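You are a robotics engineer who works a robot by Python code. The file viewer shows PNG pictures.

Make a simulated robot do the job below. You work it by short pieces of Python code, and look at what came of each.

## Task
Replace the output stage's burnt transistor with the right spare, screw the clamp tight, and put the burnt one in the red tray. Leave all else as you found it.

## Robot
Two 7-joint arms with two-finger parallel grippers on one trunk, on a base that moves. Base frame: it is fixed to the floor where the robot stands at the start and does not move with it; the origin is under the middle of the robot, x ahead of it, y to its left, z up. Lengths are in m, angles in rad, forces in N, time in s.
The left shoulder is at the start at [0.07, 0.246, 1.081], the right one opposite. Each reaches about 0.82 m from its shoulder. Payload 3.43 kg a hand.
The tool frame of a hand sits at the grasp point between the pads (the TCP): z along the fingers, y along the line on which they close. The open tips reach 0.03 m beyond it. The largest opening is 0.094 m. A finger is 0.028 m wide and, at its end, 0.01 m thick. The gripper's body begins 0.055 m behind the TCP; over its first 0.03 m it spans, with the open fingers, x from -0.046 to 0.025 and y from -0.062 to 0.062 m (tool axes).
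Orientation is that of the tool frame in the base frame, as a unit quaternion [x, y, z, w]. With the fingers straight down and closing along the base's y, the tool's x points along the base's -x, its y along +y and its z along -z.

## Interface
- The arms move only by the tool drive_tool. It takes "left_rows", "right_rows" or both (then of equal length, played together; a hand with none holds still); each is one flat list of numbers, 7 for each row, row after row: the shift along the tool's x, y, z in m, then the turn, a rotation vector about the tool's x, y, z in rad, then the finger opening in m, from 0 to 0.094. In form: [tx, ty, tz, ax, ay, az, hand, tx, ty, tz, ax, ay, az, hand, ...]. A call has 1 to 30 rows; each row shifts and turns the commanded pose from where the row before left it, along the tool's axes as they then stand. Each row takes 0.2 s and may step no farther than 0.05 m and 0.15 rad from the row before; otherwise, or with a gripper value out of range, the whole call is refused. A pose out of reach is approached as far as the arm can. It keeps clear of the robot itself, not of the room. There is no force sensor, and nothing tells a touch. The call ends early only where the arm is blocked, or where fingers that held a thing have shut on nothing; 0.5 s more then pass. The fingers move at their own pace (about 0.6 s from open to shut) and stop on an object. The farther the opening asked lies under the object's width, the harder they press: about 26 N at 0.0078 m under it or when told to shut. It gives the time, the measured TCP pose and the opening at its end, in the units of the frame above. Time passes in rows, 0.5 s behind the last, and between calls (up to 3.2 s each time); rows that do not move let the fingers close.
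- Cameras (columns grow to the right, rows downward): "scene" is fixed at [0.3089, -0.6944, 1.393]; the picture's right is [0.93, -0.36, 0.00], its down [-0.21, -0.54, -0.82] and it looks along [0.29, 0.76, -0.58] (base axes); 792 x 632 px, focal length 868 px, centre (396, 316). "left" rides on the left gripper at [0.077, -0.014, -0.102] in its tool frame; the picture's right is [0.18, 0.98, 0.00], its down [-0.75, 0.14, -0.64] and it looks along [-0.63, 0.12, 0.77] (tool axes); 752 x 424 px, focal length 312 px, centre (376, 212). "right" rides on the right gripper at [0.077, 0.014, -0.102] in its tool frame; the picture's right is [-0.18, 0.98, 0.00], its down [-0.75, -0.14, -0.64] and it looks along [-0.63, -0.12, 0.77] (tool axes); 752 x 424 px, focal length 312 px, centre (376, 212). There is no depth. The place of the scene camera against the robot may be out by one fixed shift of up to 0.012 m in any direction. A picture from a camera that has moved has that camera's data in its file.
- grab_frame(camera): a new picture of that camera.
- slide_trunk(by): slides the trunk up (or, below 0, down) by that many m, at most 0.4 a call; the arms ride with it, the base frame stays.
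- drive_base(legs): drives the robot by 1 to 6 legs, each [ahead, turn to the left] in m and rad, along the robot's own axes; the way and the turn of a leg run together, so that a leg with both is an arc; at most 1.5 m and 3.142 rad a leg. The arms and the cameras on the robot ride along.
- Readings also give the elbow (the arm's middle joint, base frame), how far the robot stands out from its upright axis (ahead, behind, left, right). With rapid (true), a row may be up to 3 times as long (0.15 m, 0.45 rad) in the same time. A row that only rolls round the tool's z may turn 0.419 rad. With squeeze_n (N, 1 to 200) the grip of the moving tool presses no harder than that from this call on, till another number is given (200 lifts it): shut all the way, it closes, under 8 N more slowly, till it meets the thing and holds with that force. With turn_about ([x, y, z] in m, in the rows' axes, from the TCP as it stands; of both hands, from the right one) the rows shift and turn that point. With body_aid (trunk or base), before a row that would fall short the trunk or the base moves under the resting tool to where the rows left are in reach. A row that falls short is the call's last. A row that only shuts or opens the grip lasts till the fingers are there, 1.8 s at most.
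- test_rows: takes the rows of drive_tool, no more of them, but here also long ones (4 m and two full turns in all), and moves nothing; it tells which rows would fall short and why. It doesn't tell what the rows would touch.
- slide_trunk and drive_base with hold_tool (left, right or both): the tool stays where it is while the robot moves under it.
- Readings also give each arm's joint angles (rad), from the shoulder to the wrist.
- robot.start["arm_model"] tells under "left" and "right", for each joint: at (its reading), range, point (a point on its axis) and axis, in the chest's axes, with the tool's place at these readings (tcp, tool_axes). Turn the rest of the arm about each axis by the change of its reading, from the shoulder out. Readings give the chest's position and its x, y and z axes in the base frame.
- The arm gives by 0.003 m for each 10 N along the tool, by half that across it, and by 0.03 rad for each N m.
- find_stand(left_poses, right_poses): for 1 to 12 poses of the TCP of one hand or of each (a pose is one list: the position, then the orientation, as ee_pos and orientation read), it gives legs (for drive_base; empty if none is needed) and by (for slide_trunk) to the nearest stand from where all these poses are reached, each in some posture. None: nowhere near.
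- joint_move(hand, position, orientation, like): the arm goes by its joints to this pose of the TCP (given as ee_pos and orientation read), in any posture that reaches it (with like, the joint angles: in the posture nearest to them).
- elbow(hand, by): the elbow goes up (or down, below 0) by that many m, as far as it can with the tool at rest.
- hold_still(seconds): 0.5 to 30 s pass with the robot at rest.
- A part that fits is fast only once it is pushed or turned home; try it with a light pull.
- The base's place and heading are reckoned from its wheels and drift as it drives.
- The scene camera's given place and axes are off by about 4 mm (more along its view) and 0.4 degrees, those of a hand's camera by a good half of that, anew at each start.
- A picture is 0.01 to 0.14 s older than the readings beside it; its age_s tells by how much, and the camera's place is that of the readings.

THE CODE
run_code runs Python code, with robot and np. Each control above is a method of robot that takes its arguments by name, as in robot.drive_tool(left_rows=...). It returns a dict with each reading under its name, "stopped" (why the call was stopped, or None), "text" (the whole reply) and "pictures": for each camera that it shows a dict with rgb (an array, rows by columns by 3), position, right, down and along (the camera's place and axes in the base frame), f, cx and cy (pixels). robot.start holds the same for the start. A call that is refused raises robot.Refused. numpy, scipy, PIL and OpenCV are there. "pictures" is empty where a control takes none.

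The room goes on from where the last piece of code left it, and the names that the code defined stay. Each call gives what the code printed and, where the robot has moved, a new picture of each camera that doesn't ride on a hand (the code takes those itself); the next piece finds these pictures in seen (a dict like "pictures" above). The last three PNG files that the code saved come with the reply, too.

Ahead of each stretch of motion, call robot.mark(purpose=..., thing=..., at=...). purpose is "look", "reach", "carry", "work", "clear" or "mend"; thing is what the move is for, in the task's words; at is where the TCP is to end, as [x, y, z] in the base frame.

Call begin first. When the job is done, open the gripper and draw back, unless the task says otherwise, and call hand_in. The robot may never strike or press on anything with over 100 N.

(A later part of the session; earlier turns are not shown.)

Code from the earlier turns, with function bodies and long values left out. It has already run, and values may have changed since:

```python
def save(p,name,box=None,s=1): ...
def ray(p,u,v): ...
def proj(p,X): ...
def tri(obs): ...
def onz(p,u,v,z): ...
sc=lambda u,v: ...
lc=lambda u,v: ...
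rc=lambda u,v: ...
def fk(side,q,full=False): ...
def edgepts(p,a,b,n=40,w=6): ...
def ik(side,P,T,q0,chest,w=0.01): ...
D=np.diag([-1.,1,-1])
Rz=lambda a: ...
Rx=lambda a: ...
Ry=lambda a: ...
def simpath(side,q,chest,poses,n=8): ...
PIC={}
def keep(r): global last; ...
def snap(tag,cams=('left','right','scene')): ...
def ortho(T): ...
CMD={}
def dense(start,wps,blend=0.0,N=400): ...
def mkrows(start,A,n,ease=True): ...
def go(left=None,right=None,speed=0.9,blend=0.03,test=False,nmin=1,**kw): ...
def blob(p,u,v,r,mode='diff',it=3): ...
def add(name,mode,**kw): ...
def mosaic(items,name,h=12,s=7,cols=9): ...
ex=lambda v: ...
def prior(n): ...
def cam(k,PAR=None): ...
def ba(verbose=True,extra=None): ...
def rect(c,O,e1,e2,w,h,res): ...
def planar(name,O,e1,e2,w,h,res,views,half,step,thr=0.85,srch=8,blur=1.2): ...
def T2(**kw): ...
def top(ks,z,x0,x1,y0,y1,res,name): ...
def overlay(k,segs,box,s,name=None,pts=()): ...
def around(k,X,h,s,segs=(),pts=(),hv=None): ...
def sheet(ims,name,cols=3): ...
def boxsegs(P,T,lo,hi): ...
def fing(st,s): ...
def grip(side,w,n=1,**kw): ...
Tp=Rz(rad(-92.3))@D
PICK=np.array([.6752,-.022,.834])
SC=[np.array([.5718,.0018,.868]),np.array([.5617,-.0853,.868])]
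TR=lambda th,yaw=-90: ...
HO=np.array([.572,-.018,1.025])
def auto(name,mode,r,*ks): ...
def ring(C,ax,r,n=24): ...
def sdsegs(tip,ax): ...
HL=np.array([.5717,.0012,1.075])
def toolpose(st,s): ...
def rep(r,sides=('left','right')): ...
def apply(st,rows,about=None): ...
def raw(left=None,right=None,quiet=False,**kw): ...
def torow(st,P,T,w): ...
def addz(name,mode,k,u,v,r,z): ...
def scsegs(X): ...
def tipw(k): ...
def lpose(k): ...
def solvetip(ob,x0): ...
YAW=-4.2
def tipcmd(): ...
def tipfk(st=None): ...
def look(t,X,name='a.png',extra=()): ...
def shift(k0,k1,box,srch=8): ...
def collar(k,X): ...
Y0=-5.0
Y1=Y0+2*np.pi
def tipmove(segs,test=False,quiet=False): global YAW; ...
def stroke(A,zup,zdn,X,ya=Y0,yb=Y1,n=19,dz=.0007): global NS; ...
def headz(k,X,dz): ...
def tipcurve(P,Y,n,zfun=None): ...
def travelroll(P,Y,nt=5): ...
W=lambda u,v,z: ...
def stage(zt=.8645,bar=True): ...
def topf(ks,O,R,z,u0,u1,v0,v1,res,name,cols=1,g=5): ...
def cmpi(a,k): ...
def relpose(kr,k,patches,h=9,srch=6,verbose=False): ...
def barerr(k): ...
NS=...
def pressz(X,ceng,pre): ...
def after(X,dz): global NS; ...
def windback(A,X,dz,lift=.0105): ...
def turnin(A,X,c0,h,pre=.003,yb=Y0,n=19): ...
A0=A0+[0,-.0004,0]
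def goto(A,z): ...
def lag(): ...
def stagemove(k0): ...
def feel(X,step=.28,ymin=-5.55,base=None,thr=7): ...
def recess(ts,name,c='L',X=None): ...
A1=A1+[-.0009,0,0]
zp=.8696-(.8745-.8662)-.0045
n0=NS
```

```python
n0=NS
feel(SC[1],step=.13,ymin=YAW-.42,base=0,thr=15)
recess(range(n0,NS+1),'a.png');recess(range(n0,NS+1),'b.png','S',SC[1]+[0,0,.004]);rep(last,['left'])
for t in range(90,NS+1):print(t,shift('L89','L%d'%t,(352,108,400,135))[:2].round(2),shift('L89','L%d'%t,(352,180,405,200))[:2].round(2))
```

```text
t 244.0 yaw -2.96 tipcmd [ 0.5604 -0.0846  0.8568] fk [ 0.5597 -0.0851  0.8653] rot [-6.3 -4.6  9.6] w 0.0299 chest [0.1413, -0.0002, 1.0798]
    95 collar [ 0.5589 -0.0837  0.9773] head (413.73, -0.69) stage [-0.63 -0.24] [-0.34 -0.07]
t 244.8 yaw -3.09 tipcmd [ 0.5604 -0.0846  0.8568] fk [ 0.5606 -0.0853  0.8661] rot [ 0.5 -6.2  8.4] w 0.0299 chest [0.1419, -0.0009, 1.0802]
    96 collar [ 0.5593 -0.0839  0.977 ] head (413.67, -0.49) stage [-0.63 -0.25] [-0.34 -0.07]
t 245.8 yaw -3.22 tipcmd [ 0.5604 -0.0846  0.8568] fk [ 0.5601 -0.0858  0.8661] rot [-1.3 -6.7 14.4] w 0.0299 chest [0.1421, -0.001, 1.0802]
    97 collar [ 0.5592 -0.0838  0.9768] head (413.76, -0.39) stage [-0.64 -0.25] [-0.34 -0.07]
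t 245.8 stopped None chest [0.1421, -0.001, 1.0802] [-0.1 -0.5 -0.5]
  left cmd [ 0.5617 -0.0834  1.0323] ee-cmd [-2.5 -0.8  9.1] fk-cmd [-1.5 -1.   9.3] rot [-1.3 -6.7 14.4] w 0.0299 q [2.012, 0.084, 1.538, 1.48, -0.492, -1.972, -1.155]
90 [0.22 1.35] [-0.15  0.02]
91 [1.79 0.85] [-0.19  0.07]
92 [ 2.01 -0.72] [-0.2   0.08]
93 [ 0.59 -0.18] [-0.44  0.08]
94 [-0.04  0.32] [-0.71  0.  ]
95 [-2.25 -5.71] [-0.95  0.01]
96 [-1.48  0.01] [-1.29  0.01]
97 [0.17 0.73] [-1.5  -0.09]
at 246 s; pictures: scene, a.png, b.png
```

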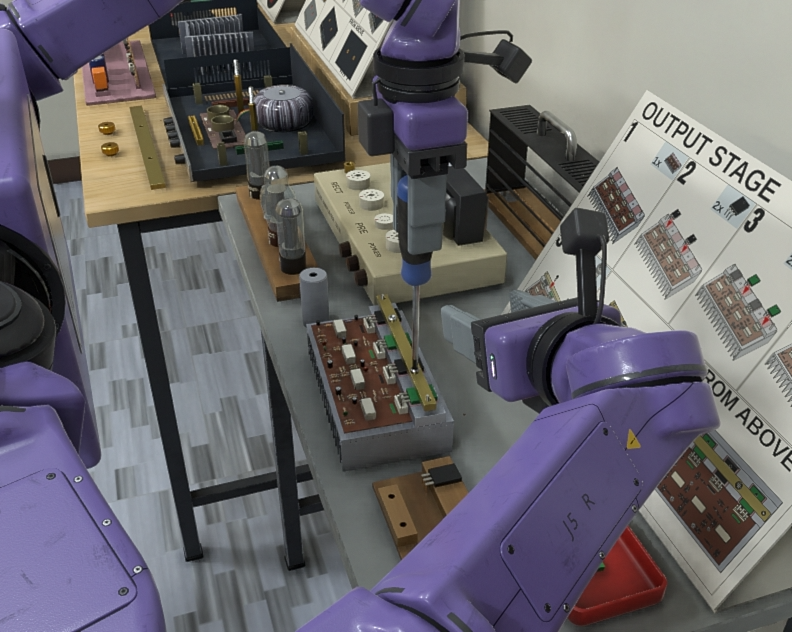

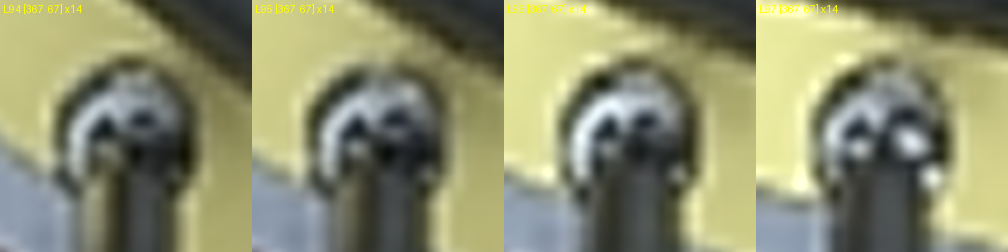

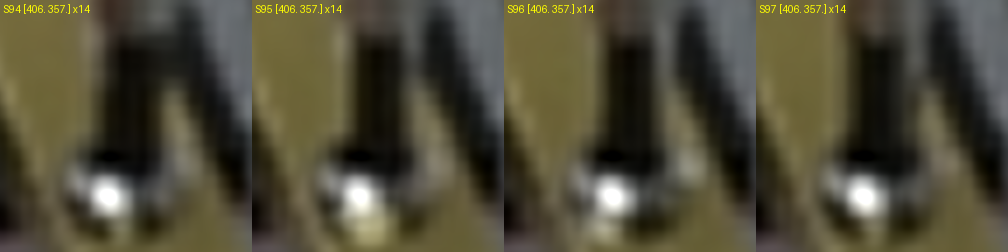

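```python
n0=NS
feel(SC[1],step=.14,ymin=YAW-.45,base=0,thr=19)
recess(range(n0,NS+1),'a.png');recess(range(n0,NS+1),'b.png','S',SC[1]+[0,0,.004]);rep(last,['left'])
def bound(k,X):
    g=PIC[k]['rgb'].astype(float).mean(2);u,v=proj(cam(k),X+[0,0,.013]);iu=int(round(u));iv=int(v)
    p=g[iv-6:iv+7,iu-2:iu+1].mean(1);d=-np.diff(p);j=d.argmax();w=np.clip(d[j-1:j+2],0,None)
    return round(float(iv-6+j+1+(w[2]-w[0])/w.sum()),2)
X2=SC[1]-[-.0009,.0005,0]
print('out',[bound('S%d'%t,X2) for t in(23,25,27,29,31)],'in',[bound('S%d'%t,X2) for t in(71,73,75,84,85)])
print('out',[bound('S%d'%t,SC[0]) for t in(12,14,16,18,20)],'in',[bound('S%d'%t,SC[0]) for t in(65,67,69)])
```

```text
t 246.7 yaw -3.36 tipcmd [ 0.5604 -0.0846  0.8568] fk [ 0.5601 -0.0861  0.8664] rot [-3.9 -6.3 14.2] w 0.0299 chest [0.142, -0.0011, 1.0801]
    98 collar [ 0.5594 -0.0839  0.9768] head (413.69, -0.51) stage [-0.65 -0.25] [-0.35 -0.07]
t 247.6 yaw -3.50 tipcmd [ 0.5604 -0.0846  0.8568] fk [ 0.56   -0.0856  0.866 ] rot [-4.9 -2.  16.2] w 0.0299 chest [0.1419, -0.0011, 1.0802]
    99 collar [ 0.5598 -0.0841  0.9771] head (413.75, -0.39) stage [-0.64 -0.25] [-0.35 -0.07]
t 248.6 yaw -3.64 tipcmd [ 0.5604 -0.0846  0.8568] fk [ 0.5598 -0.085   0.8666] rot [-2.6  2.6 19.2] w 0.03 chest [0.1411, -0.0002, 1.081]
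    100 collar [ 0.5606 -0.0844  0.9767] head (413.72, -0.71) stage [-0.64 -0.25] [-0.34 -0.08]
STOP 19.15408571645975
t 248.6 stopped None chest [0.1411, -0.0002, 1.081] [-0.  -0.6 -0.5]
  left cmd [ 0.5621 -0.0841  1.0323] ee-cmd [-1.2 -0.5 10.7] fk-cmd [-0.2  0.2  9.8] rot [-2.6  2.6 19.2] w 0.03 q [1.918, 0.079, 1.632, 1.464, -0.522, -2.084, -1.491]
out [359.13, 358.38, 357.7, 357.18, 357.26] in [357.95, 358.42, 359.19, 359.76, 359.98]
out [308.36, 307.89, 307.17, 306.61, 306.78] in [307.25, 308.0, 308.37]
at 249 s; pictures: scene, a.png, b.png
```

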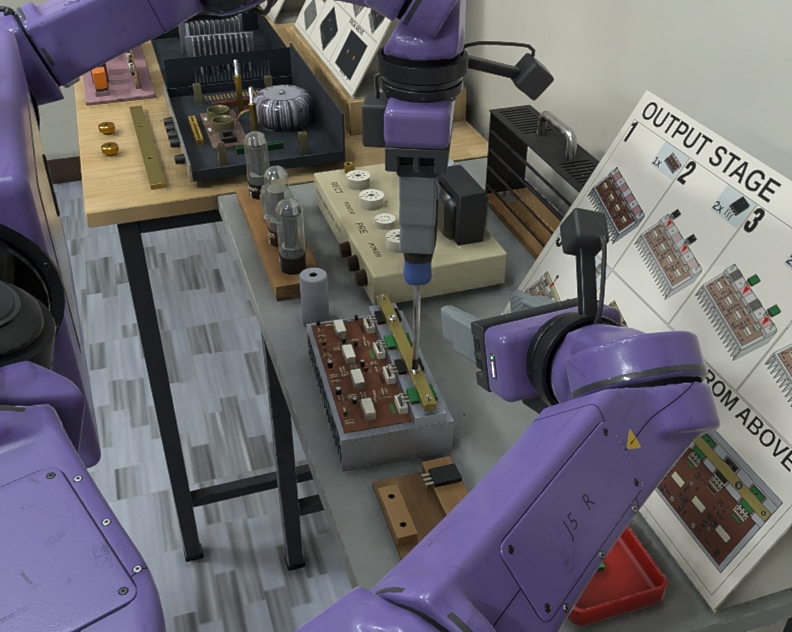

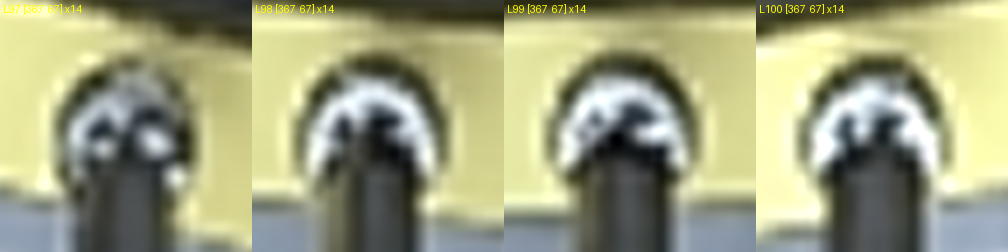

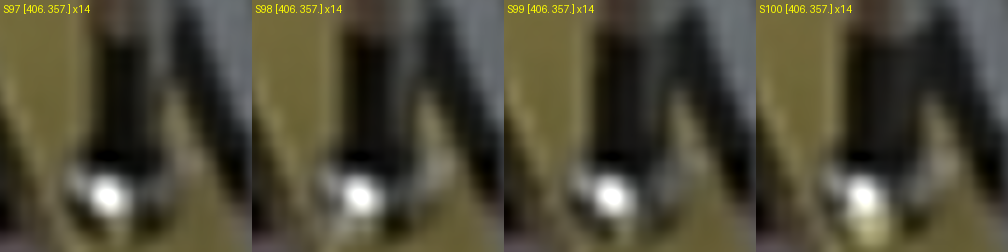

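```python
SC[0]=SC[0]+[-.0004,.0003,0];A0=A0+[-.0001,0,0]
robot.mark(purpose='reach',thing='clamp screw (left)',at=(SC[0]+[0,0,.182]).tolist())
def goto(A,z,Yt):
    p=tipcmd();hi=np.r_[p[:2],z+.003];P=A+[0,0,z];y=YAW+.07;segs=[(p,y,1),(hi,y,2)];h2=P+[0,0,.003]
    for i in range(5):
        h=(i+1)/5;h=h*h*(3-2*h);y+=.145;segs.append((hi+(h2-hi)*h,y,1))
    rem=Yt-y-.22;n=int(np.ceil(rem/.40+.6));w=np.ones(n);w[[0,-1]]=.7
    for d in w/w.sum()*rem:y+=d;segs.append((h2,y,1))
    tipmove(segs+[((h2+P)/2,y+.14,1),(P,Yt,1)])
goto(A0,.8695,Y1);after(SC[0],.0008);look(NS,SC[0])
```

```text
t 253.2 yaw 1.28 tipcmd [0.5706 0.0032 0.8695] fk [0.5713 0.0023 0.8745] rot [ 0.4 -0.7 -2.5] w 0.0301 chest [0.1428, -0.0015, 1.0807]
    101 collar [0.5714 0.003  0.9851] head (391.21, 0.62) stage [-0.63 -0.23] [-0.27 -0.07]
at 253 s; pictures: scene, a.png
```

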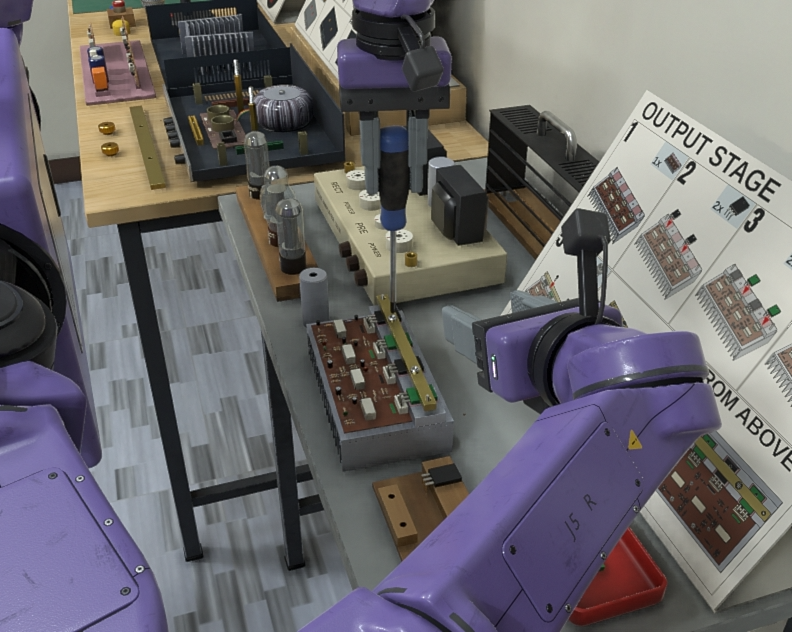

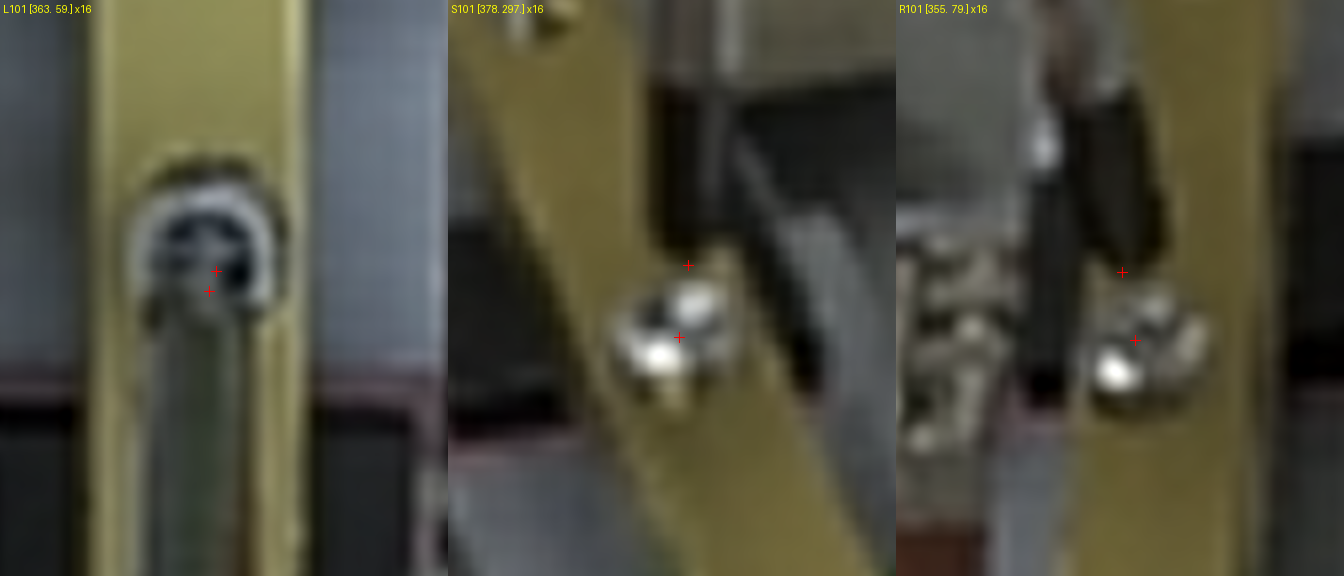

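```python
A0=A0+[-.0004,.0004,0]
robot.mark(purpose='work',thing='clamp screw (left), tighten',at=(SC[0]+[0,0,.174]).tolist())
zp=.8695-(.8745-.8672)-.003
tipmove([(A0+[0,0,zp],Y1,2),(A0+[0,0,zp-.0008],Y0,19)]);after(SC[0],0);n0=NS
zl=zp+.0095
tipmove([(tipcmd(),Y0+.05,1),(A0+[0,0,zl],Y0+.05,2),(A0+[0,0,zl],Y0+np.pi/2+.05,5)]);after(SC[0],0)
look(NS,SC[0]);recess(range(n0,NS+1),'b.png')
```

```text
t 258.0 yaw -5.00 tipcmd [0.5702 0.0036 0.8584] fk [0.5711 0.0044 0.8656] rot [ 1.1 -4.2  0.7] w 0.0301 chest [0.1419, -0.0005, 1.0809]
    102 collar [0.5706 0.0033 0.9773] head (390.72, 0.29) stage [-0.66 -0.33] [-0.46 -0.14]
t 260.2 yaw -3.38 tipcmd [0.5702 0.0036 0.8687] fk [0.5688 0.0034 0.8734] rot [ 0.1  2.2 -1.9] w 0.0301 chest [0.1415, -0.0015, 1.0805]
    103 collar [0.5702 0.0035 0.9869] head (390.78, 0.38) stage [-0.67 -0.33] [-0.47 -0.13]
at 260 s; pictures: scene, a.png, b.png
```

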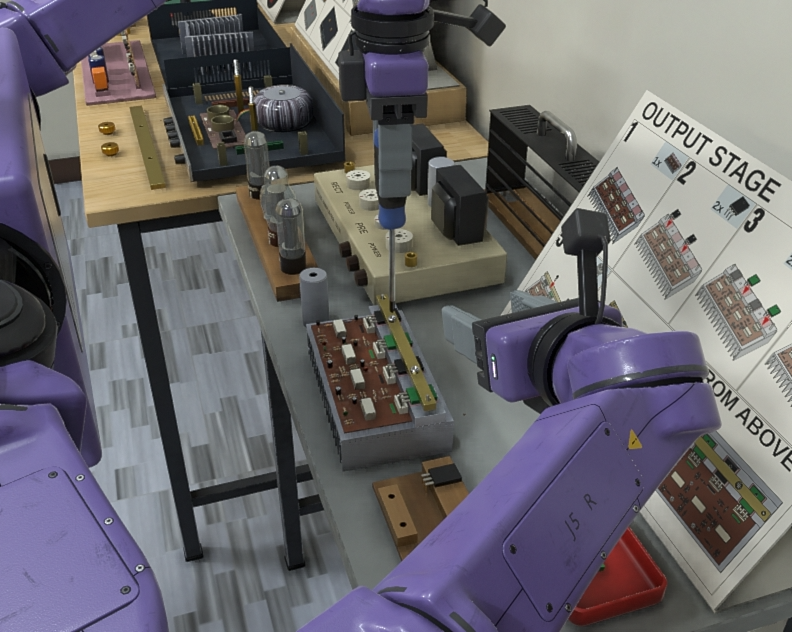

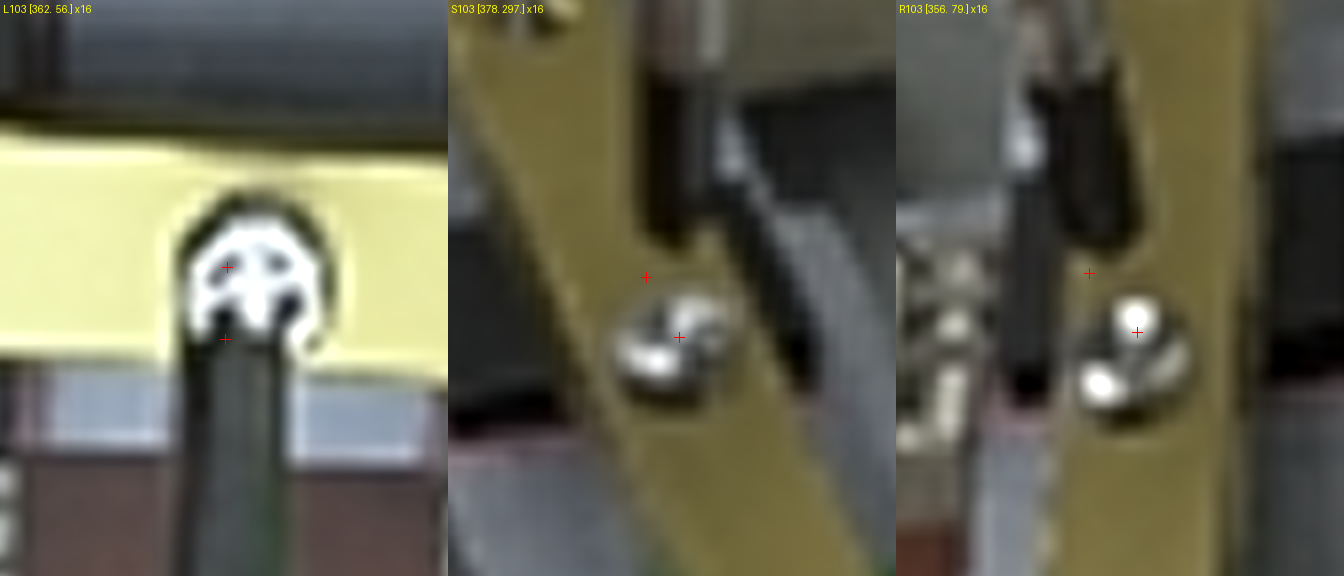

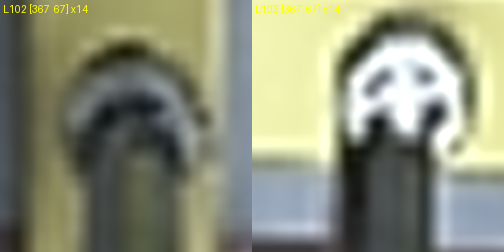

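```python
A0=A0+[0,-.0009,0]
zp=.8687-(.8738-.8664)-.0045
tipmove([(A0+[0,0,zp+.007],YAW,1),(A0+[0,0,zp],YAW,2),(A0+[0,0,zp],YAW-1.15,7)]);after(SC[0],0);n0=NS
if lag()<15 and stagemove('S%d'%(NS-1))<.5:
    tipmove([(tipcmd(),YAW-.35,3)]);after(SC[0],0)
recess(range(n0,NS+1),'a.png');recess(range(n0,NS+1),'b.png','S',SC[0]+[0,0,.004]);rep(last,['left'])
```

```text
t 262.7 yaw -4.53 tipcmd [0.5702 0.0027 0.8568] fk [0.5708 0.0018 0.867 ] rot [ 2.6 -6.7 19.1] w 0.03 chest [0.1421, -0.002, 1.0821]
    104 collar [0.57   0.0036 0.9771] head (390.8, 0.12) stage [-0.67 -0.33] [-0.47 -0.14]
t 262.7 stopped None chest [0.1421, -0.002, 1.0821] [ 0.1 -0.8 -0.4]
  left cmd [0.5717 0.0017 1.0323] ee-cmd [-1.7 -0.3  8.5] fk-cmd [-0.6 -1.3 10.2] rot [ 2.6 -6.7 19.1] w 0.03 q [1.716, 0.328, 1.838, 1.696, -0.504, -2.372, -2.208]
at 263 s; pictures: scene, a.png, b.png
```

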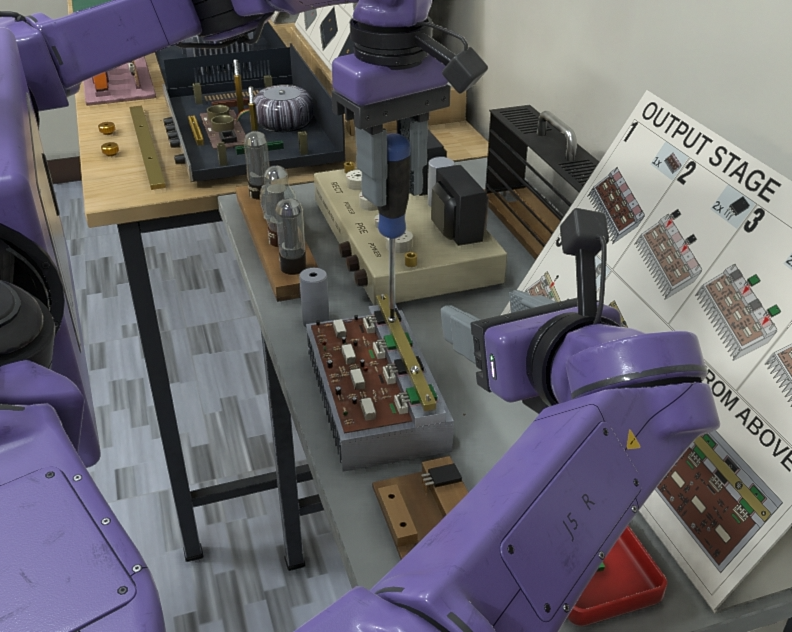

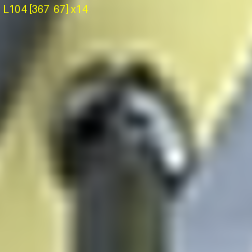

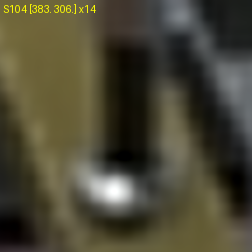

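```python
tipmove([(tipcmd(),YAW-.15,2)]);after(SC[0],0)
recess(range(n0,NS+1),'a.png');recess(range(n0,NS+1),'b.png','S',SC[0]+[0,0,.004]);rep(last)
```

```text
t 263.6 yaw -4.68 tipcmd [0.5702 0.0027 0.8568] fk [0.5708 0.0017 0.8676] rot [-4.7  2.1 18.3] w 0.03 chest [0.1425, -0.002, 1.0821]
    105 collar [0.5706 0.0033 0.9776] head (390.86, 0.1) stage [-0.67 -0.33] [-0.46 -0.13]
t 263.6 stopped None chest [0.1425, -0.002, 1.0821] [ 0.1 -0.5 -0.5]
  left cmd [0.5715 0.0015 1.0323] ee-cmd [0.2 0.4 8.9] fk-cmd [ 1.  -0.2 10.8] rot [-4.7  2.1 18.3] w 0.03 q [1.688, 0.325, 1.869, 1.691, -0.492, -2.41, -2.334]
  right cmd [ 0.585 -0.195  0.99 ] ee-cmd [-0.1 -0.8  0.7] fk-cmd [ 0.5 -2.1  0.5] rot [-3.5 -2.7 -3.2] w 0.0509 q [1.279, 1.407, 1.808, 1.977, 2.349, 1.21, -1.719]
at 264 s; pictures: scene, a.png, b.png
```

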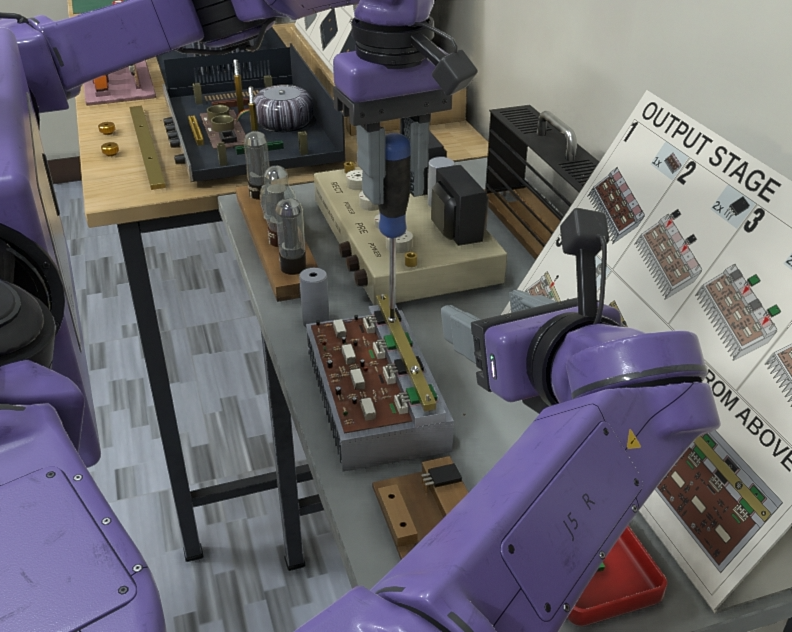

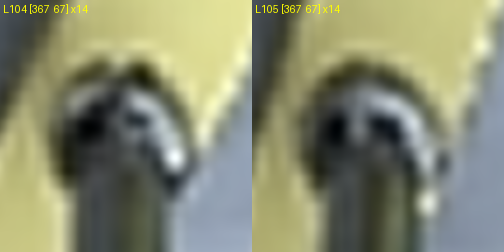

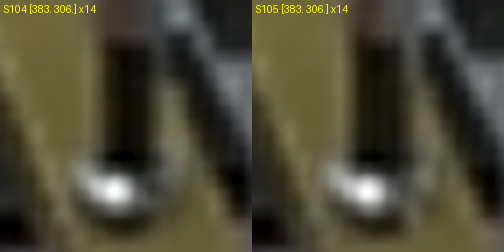

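```python
CMD['left'][0]=CMD['left'][0]+[.0003,-.0006,.005]
robot.mark(purpose='carry',thing='screwdriver',at=HL.tolist())
st=CMD['left'];lr=[];p0=st[0].copy();y=YAW
HL2=HL+[0,0,-.0003]
for f,dy in((0,.07),(.2,0),(.5,.05),(.8,.14),(1,.145)):
    y+=dy;row=torow(st,p0+(HL2-p0)*f,Rz(y)@D,0);lr.append(row);st=apply(st,row)
w=np.array([.7]+[1]*9+[.75,.4])
for d in w/w.sum()*(0-y):lr.append([0,0,0,0,0,-d,0])
lr+=[[0]*7]*2
HO2=HO+[-.0003,0,0];TH2=TR(86.1)
Ar,_=dense(CMD['right'],[(HO2+[0,-.065,0],TH2,.052),(HO2,TH2,.052)],blend=.02)
rr=[0,0,0,0,0,0,.052]*(len(lr)-9)+mkrows(CMD['right'],Ar,9)[0]
print(np.array(lr)[:7]);tx=robot.test_rows(left_rows=[float(v) for v in np.ravel(lr)],right_rows=rr)['text'];print(tx)
if tx.startswith('every'):
    raw(lr,rr);YAW=0
    after(SC[0],0)
    sheet([overlay(k_,[],np.array([260,0,490,280]),3) for k_ in('R8','R%d'%NS,'L8','L%d'%NS)],'a.png',2)
    print(shift('R8','R%d'%NS,(350,165,410,225)),shift('R7','R%d'%NS,(358,170,402,225)))
```

```text
[[ 0.      0.      0.      0.      0.     -0.07    0.    ]
 [-0.0001  0.     -0.0075  0.      0.     -0.      0.    ]
 [-0.0001  0.     -0.0112 -0.     -0.     -0.05    0.    ]
 [-0.0001  0.     -0.0112 -0.     -0.     -0.14    0.    ]
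 [-0.0001  0.     -0.0075 -0.     -0.     -0.145   0.    ]
 [ 0.      0.      0.      0.      0.     -0.2758  0.    ]
 [ 0.      0.      0.      0.      0.     -0.3939  0.    ]]
every row is in reach
t 267.9 stopped None chest [0.1418, -0.0002, 1.0803] [ 0.2  0.2 -0.5]
  left cmd [0.5717 0.0012 1.0747] ee-cmd [1.4 1.  0.4] fk-cmd [-0.4  1.4  0.1] rot [ 0.2  0.8 -4.7] w 0.03 q [2.775, 0.01, 0.74, 1.632, 0.166, -1.485, 1.215]
  right cmd [ 0.5717 -0.018   1.025 ] ee-cmd [ 1.5 -1.6 -0.2] fk-cmd [ 0.6 -0.6 -0.5] rot [ 0.4 -0.8  1. ] w 0.0509 q [1.166, 1.025, 1.883, 2.094, 2.536, 0.649, -1.497]
    106 collar [0.5773 0.0007 0.979 ] head (390.98, 0.1) stage [-0.67 -0.33] [-0.37 -0.14]
[-1.9464 -1.5301  0.8956] [-0.9929 -0.374   0.9056]
at 268 s; pictures: scene, a.png
```

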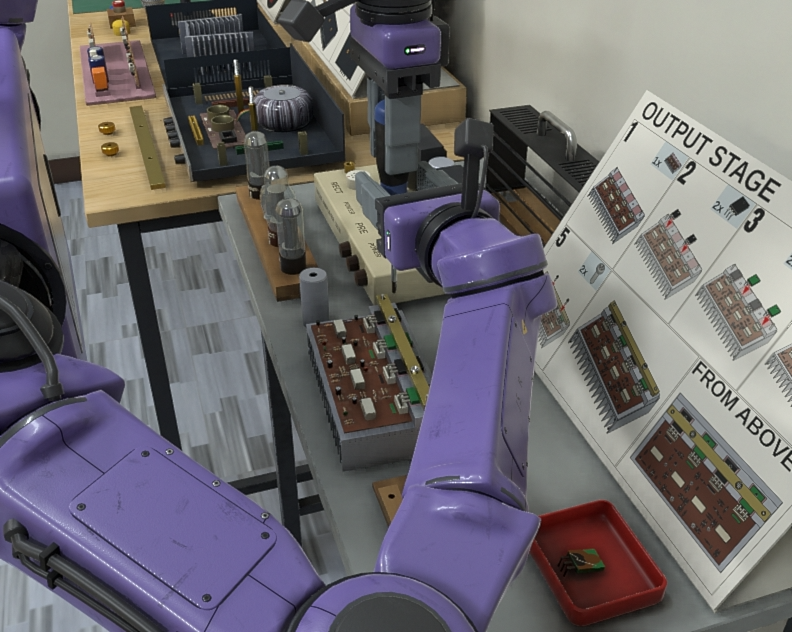

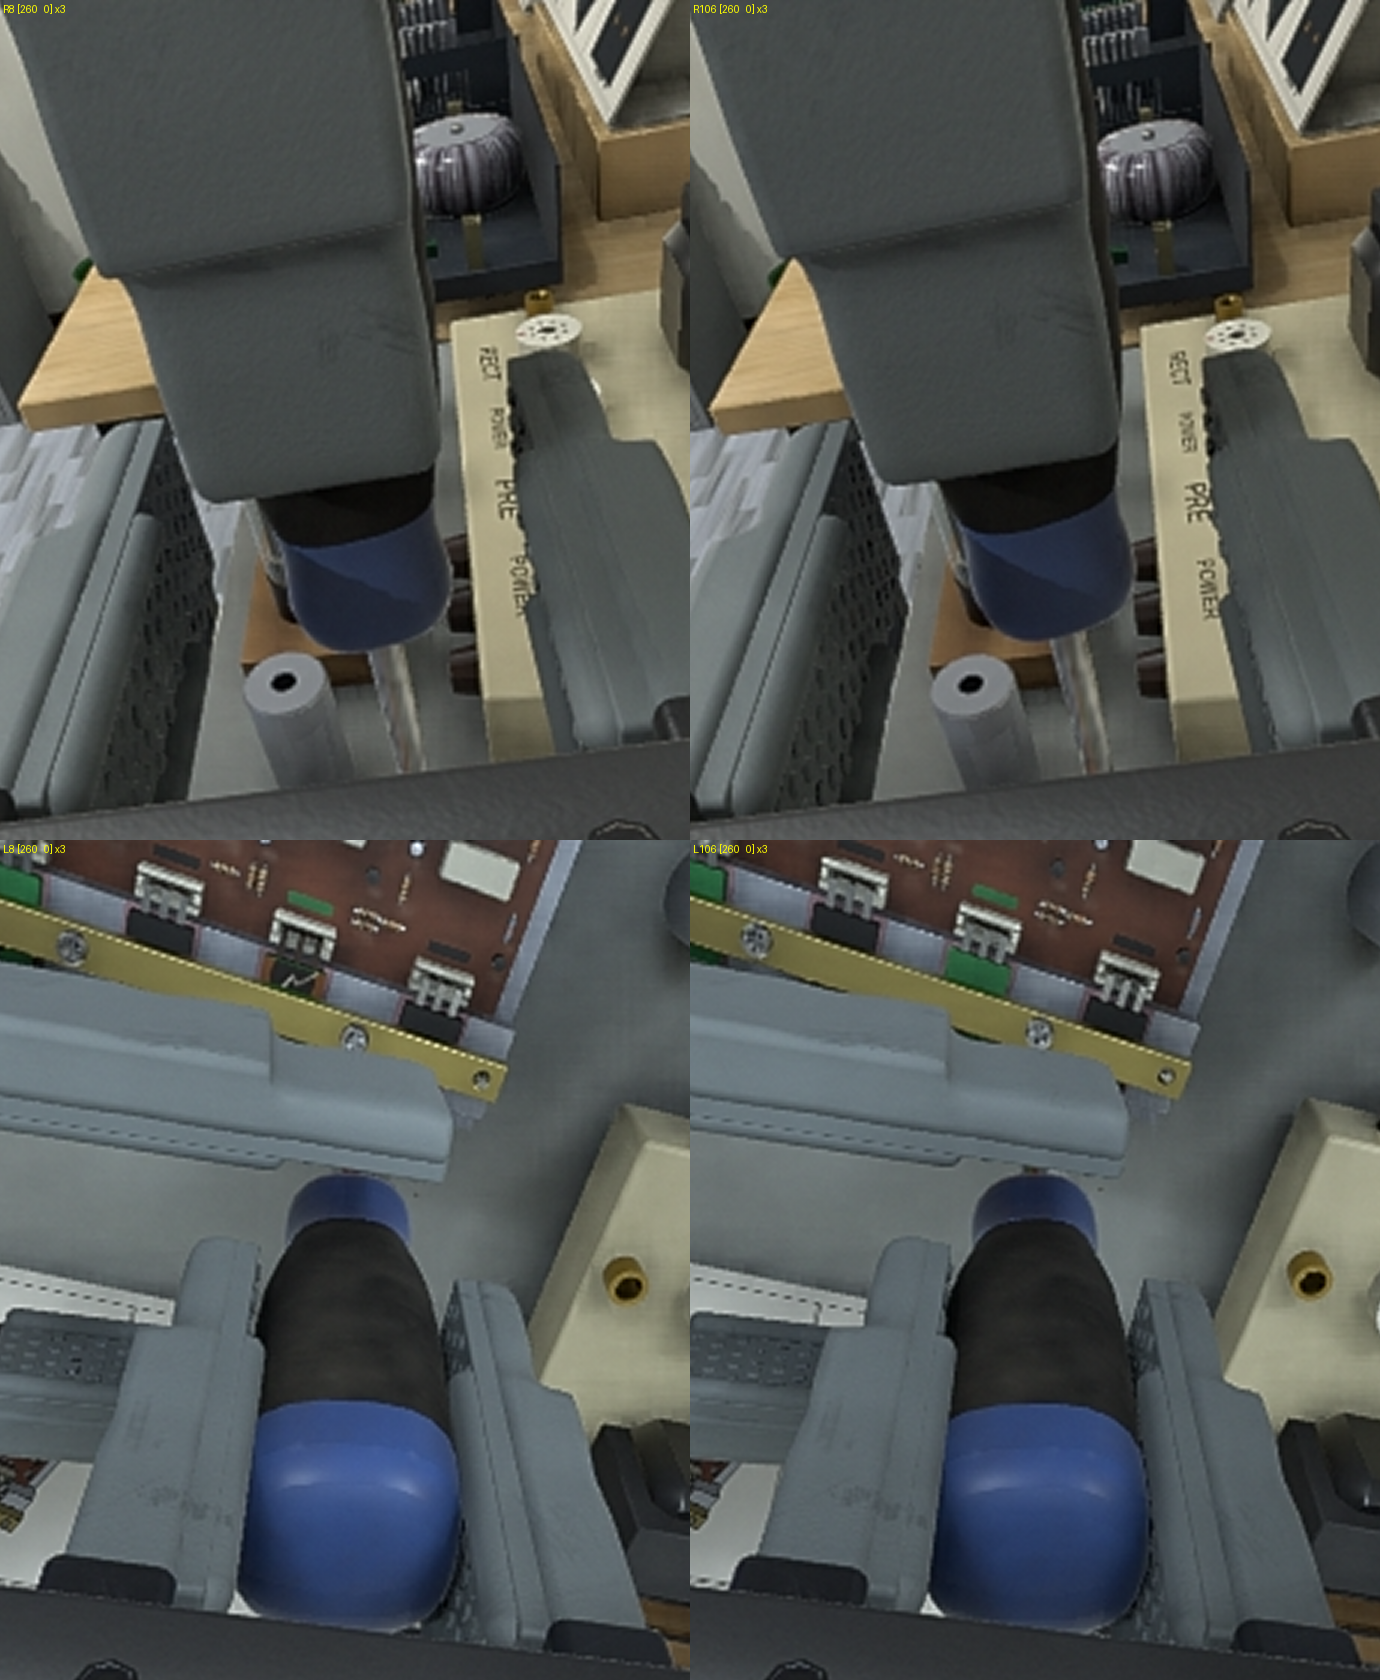

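```python
robot.mark(purpose='reach',thing='screwdriver',at=HO2.tolist())
raw(right=[torow(CMD['right'],HO2+[-.0007,.0008,.001],TH2,.04),[0]*7])
print(last['right_width'])
if .026<last['right_width']<.031:
    robot.mark(purpose='clear',thing='screwdriver',at=[.55,.18,1.15])
    grip('left',.056)
NS+=1;snap(NS)
sheet([overlay(k_,[],np.array([260,0,490,280]),3) for k_ in('R5','R%d'%NS)],'a.png',2)
```

```text
t 268.6 stopped None chest [0.1418, -0.0001, 1.0803] [ 0.1  0.2 -0.5]
  right cmd [ 0.571  -0.0172  1.026 ] ee-cmd [ 2.1 -0.7 -1.3] fk-cmd [ 1.  -0.9 -0.5] rot [ 0.8 -1.8  0.3] w 0.0289 q [1.168, 1.025, 1.883, 2.096, 2.536, 0.646, -1.494]
0.0289
t 269.2 stopped None chest [0.1418, -0.0001, 1.0803] [ 0.1  0.1 -0.5]
  left cmd [0.5717 0.0012 1.0747] ee-cmd [-1.1 -0.3  0.1] fk-cmd [-1.4  0.9  0.2] rot [ 1.5  0.2 -6.4] w 0.0556 q [2.777, 0.009, 0.742, 1.634, 0.166, -1.485, 1.216]
at 269 s; pictures: scene, a.png
```

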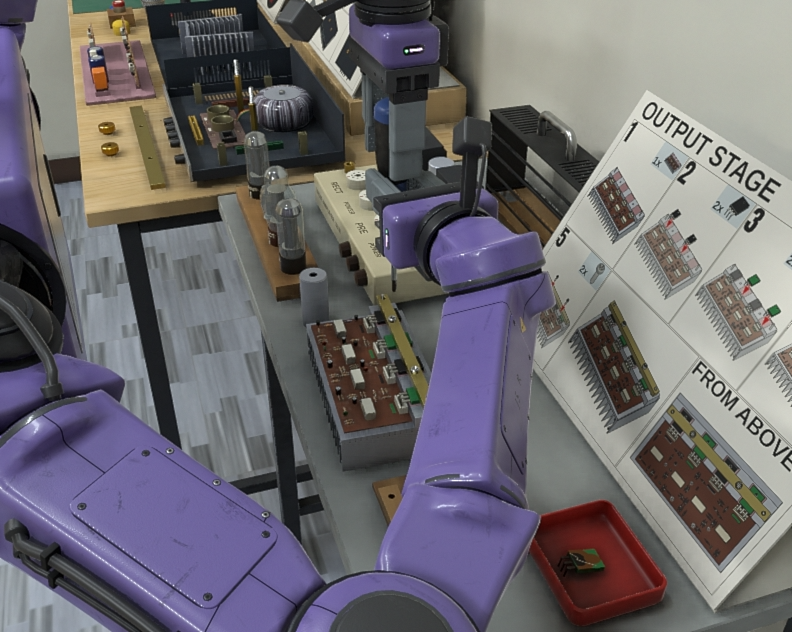

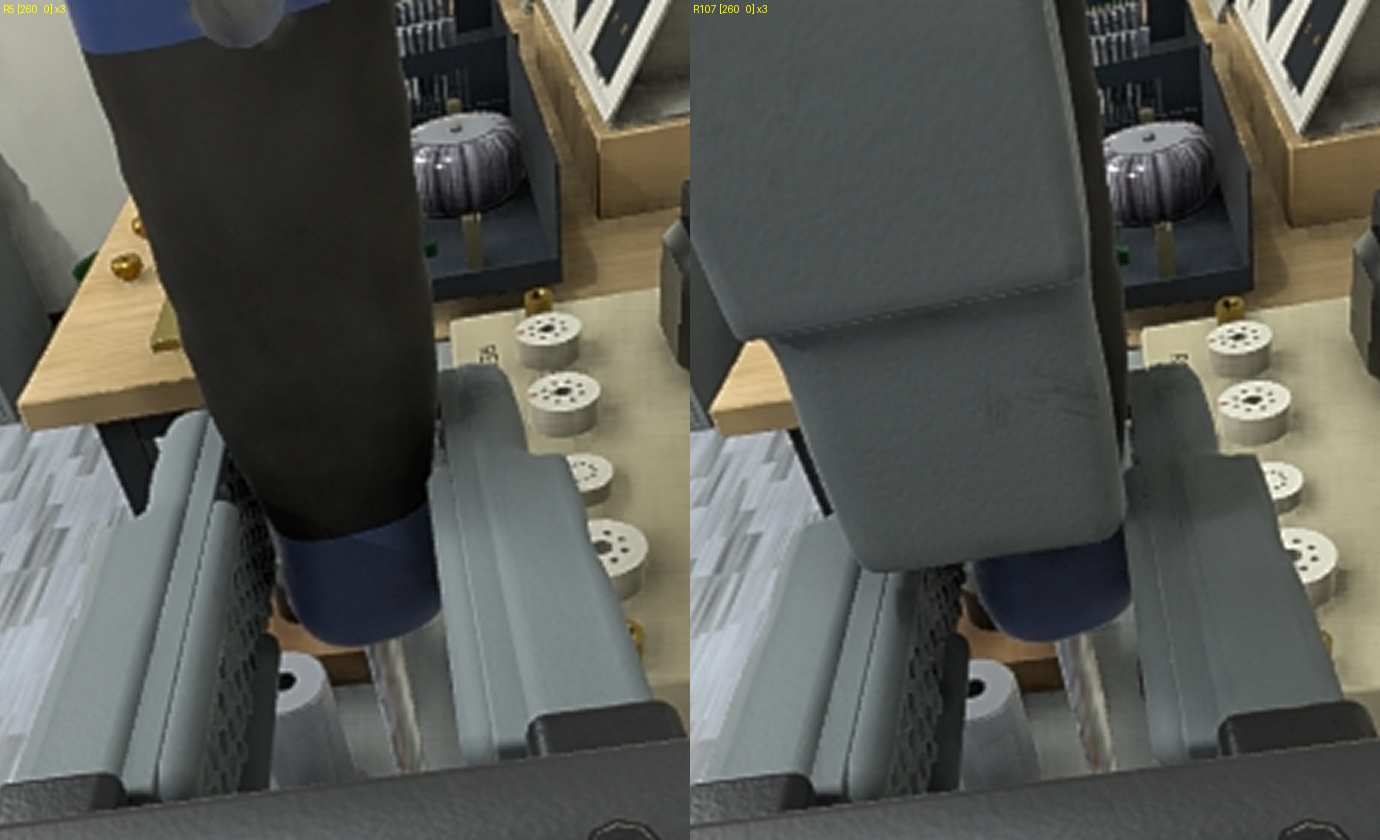

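```python
pl=CMD['left'][0].copy()
Al,_=dense(CMD['left'],[(pl+[0,0,.088],D,.06),([.545,.19,1.15],D,.094)],blend=.012)
wp=[([.625,-.021,1.0],TR(48,-91),0),([.671,-.021,.93],TR(4,-92.3),0),([.672,-.02,.905],Tp,0)]
Ar,_=dense(CMD['right'],wp,blend=.02)
lr=mkrows(CMD['left'],Al,9)[0]+[0,0,0,0,0,0,.094]*12;rr=[0]*7*6+mkrows(CMD['right'],Ar,15)[0]
tx=robot.test_rows(left_rows=lr,right_rows=rr)['text'];print(tx,np.array(lr[:28]).reshape(4,7))
if tx.startswith('every'):
    robot.mark(purpose='carry',thing='screwdriver',at=PICK.tolist())
    raw(lr,rr)
    NS+=1;snap(NS);kf0='R%d'%NS;save(PIC[kf0],'a.png',s=2)
    print(shift('R4',kf0,(280,8,380,30),6),shift('R4',kf0,(356,165,404,222)))
```

```text
every row is in reach [[-0.     -0.     -0.0207 -0.     -0.     -0.      0.0569]
 [ 0.     -0.     -0.0345 -0.     -0.     -0.      0.0585]
 [ 0.0005  0.0039 -0.0303 -0.     -0.     -0.      0.0603]
 [ 0.0045  0.0318 -0.0002 -0.     -0.     -0.      0.0664]]
t 274.0 stopped None chest [0.1437, -0.001, 1.0799] [-0.   0.2 -0.5]
  left cmd [0.545 0.19  1.15 ] ee-cmd [-0.9 -0.2  0.5] fk-cmd [ 1.1  0.1 -0.3] rot [-0.1 -3.7 -4.9] w 0.0937 q [2.714, 0.782, 1.0, 1.848, -0.066, -2.094, 1.593]
  right cmd [ 0.672 -0.02   0.905] ee-cmd [ 2.  -0.9  0.1] fk-cmd [ 2.2 -1.6 -1.7] rot [-0.6  0.8 -1.3] w 0.0287 q [1.969, 0.22, 1.084, 1.417, 1.595, 1.513, -0.942]
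[-1.1787  0.2643  0.9752] [-0.0441 -2.9346  0.924 ]
at 274 s; pictures: scene, a.png
```

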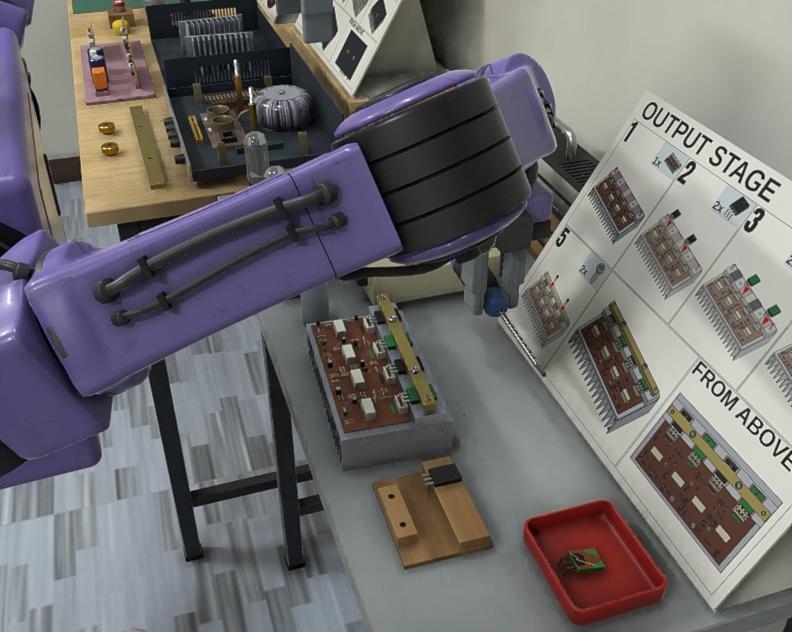

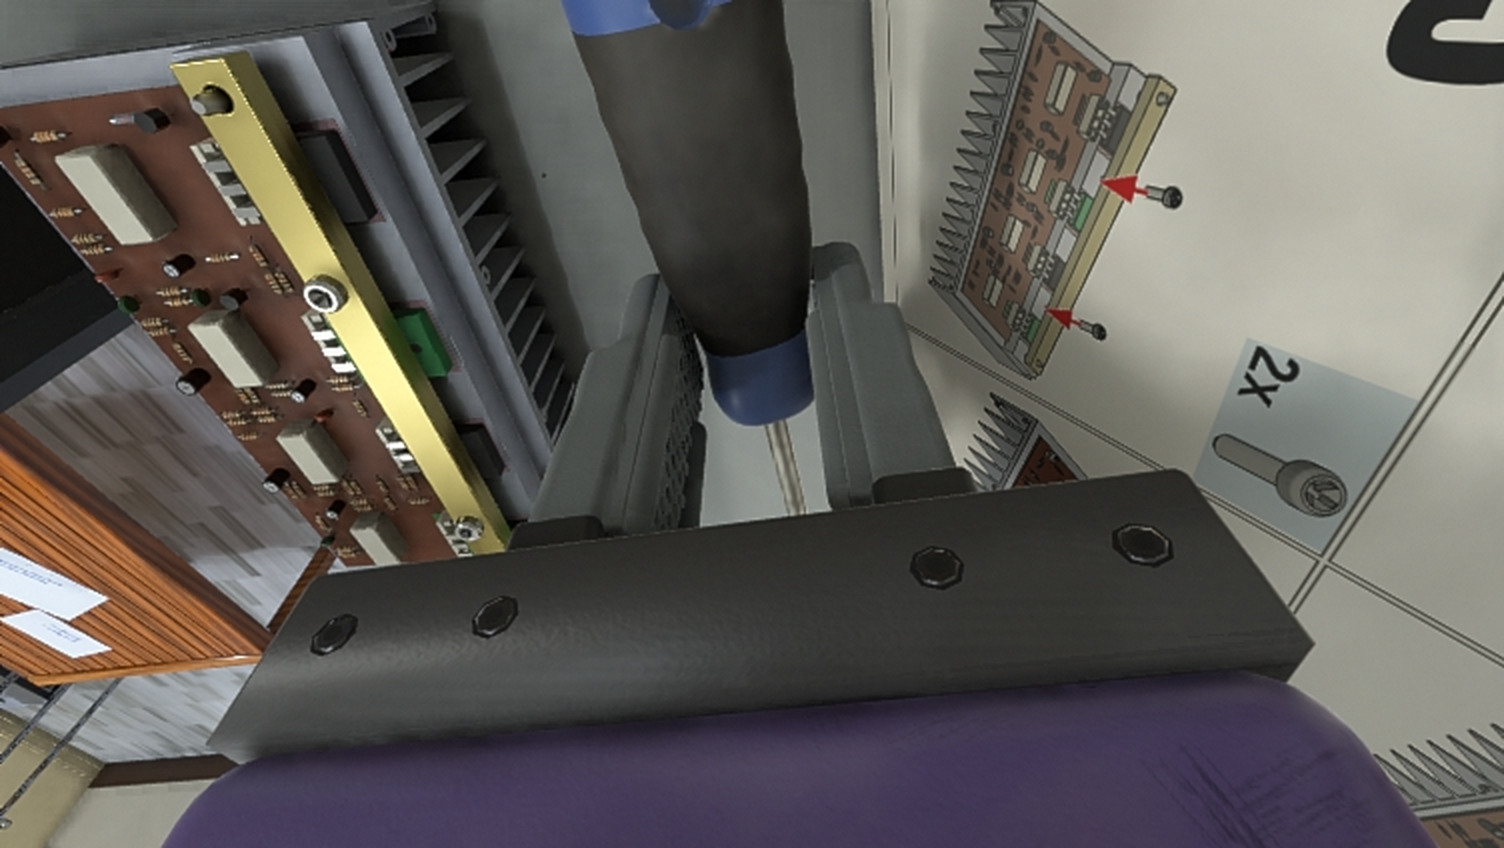

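```python
Tp2=TR(-1.0,-92.3);PUT=PICK+[-.0015,.001,.0015]
go(right=[(PUT+[0,0,.012],Tp2,0),(PUT,Tp2,0)],speed=.28,blend=0)
NS+=1;snap(NS);kf1='R%d'%NS
sheet([overlay(k_,[],np.array([0,170,170,330]),4.5) for k_ in('R4',kf1)],'a.png',2)
sheet([overlay(k_,[],np.array([430,290,560,450]),5) for k_ in('S4','S%d'%NS)],'b.png',2)
sheet([overlay('R3',[],np.array([140,120,200,180]),10),overlay(kf0,[],np.array([133,116,193,176]),10)],'c.png',2)
```

```text
t 275.6 stopped None chest [0.1438, -0.001, 1.0799] [ 0.   0.3 -0.5]
  right cmd [ 0.6737 -0.021   0.8355] ee-cmd [-0.   0.4 -0.5] fk-cmd [ 2.  -1.2 -1.2] rot [-2.9 -2.4  1.4] w 0.0287 q [1.847, 0.185, 1.038, 1.388, 1.541, 1.405, -0.878]
at 276 s; pictures: scene, a.png, b.png, c.png
```

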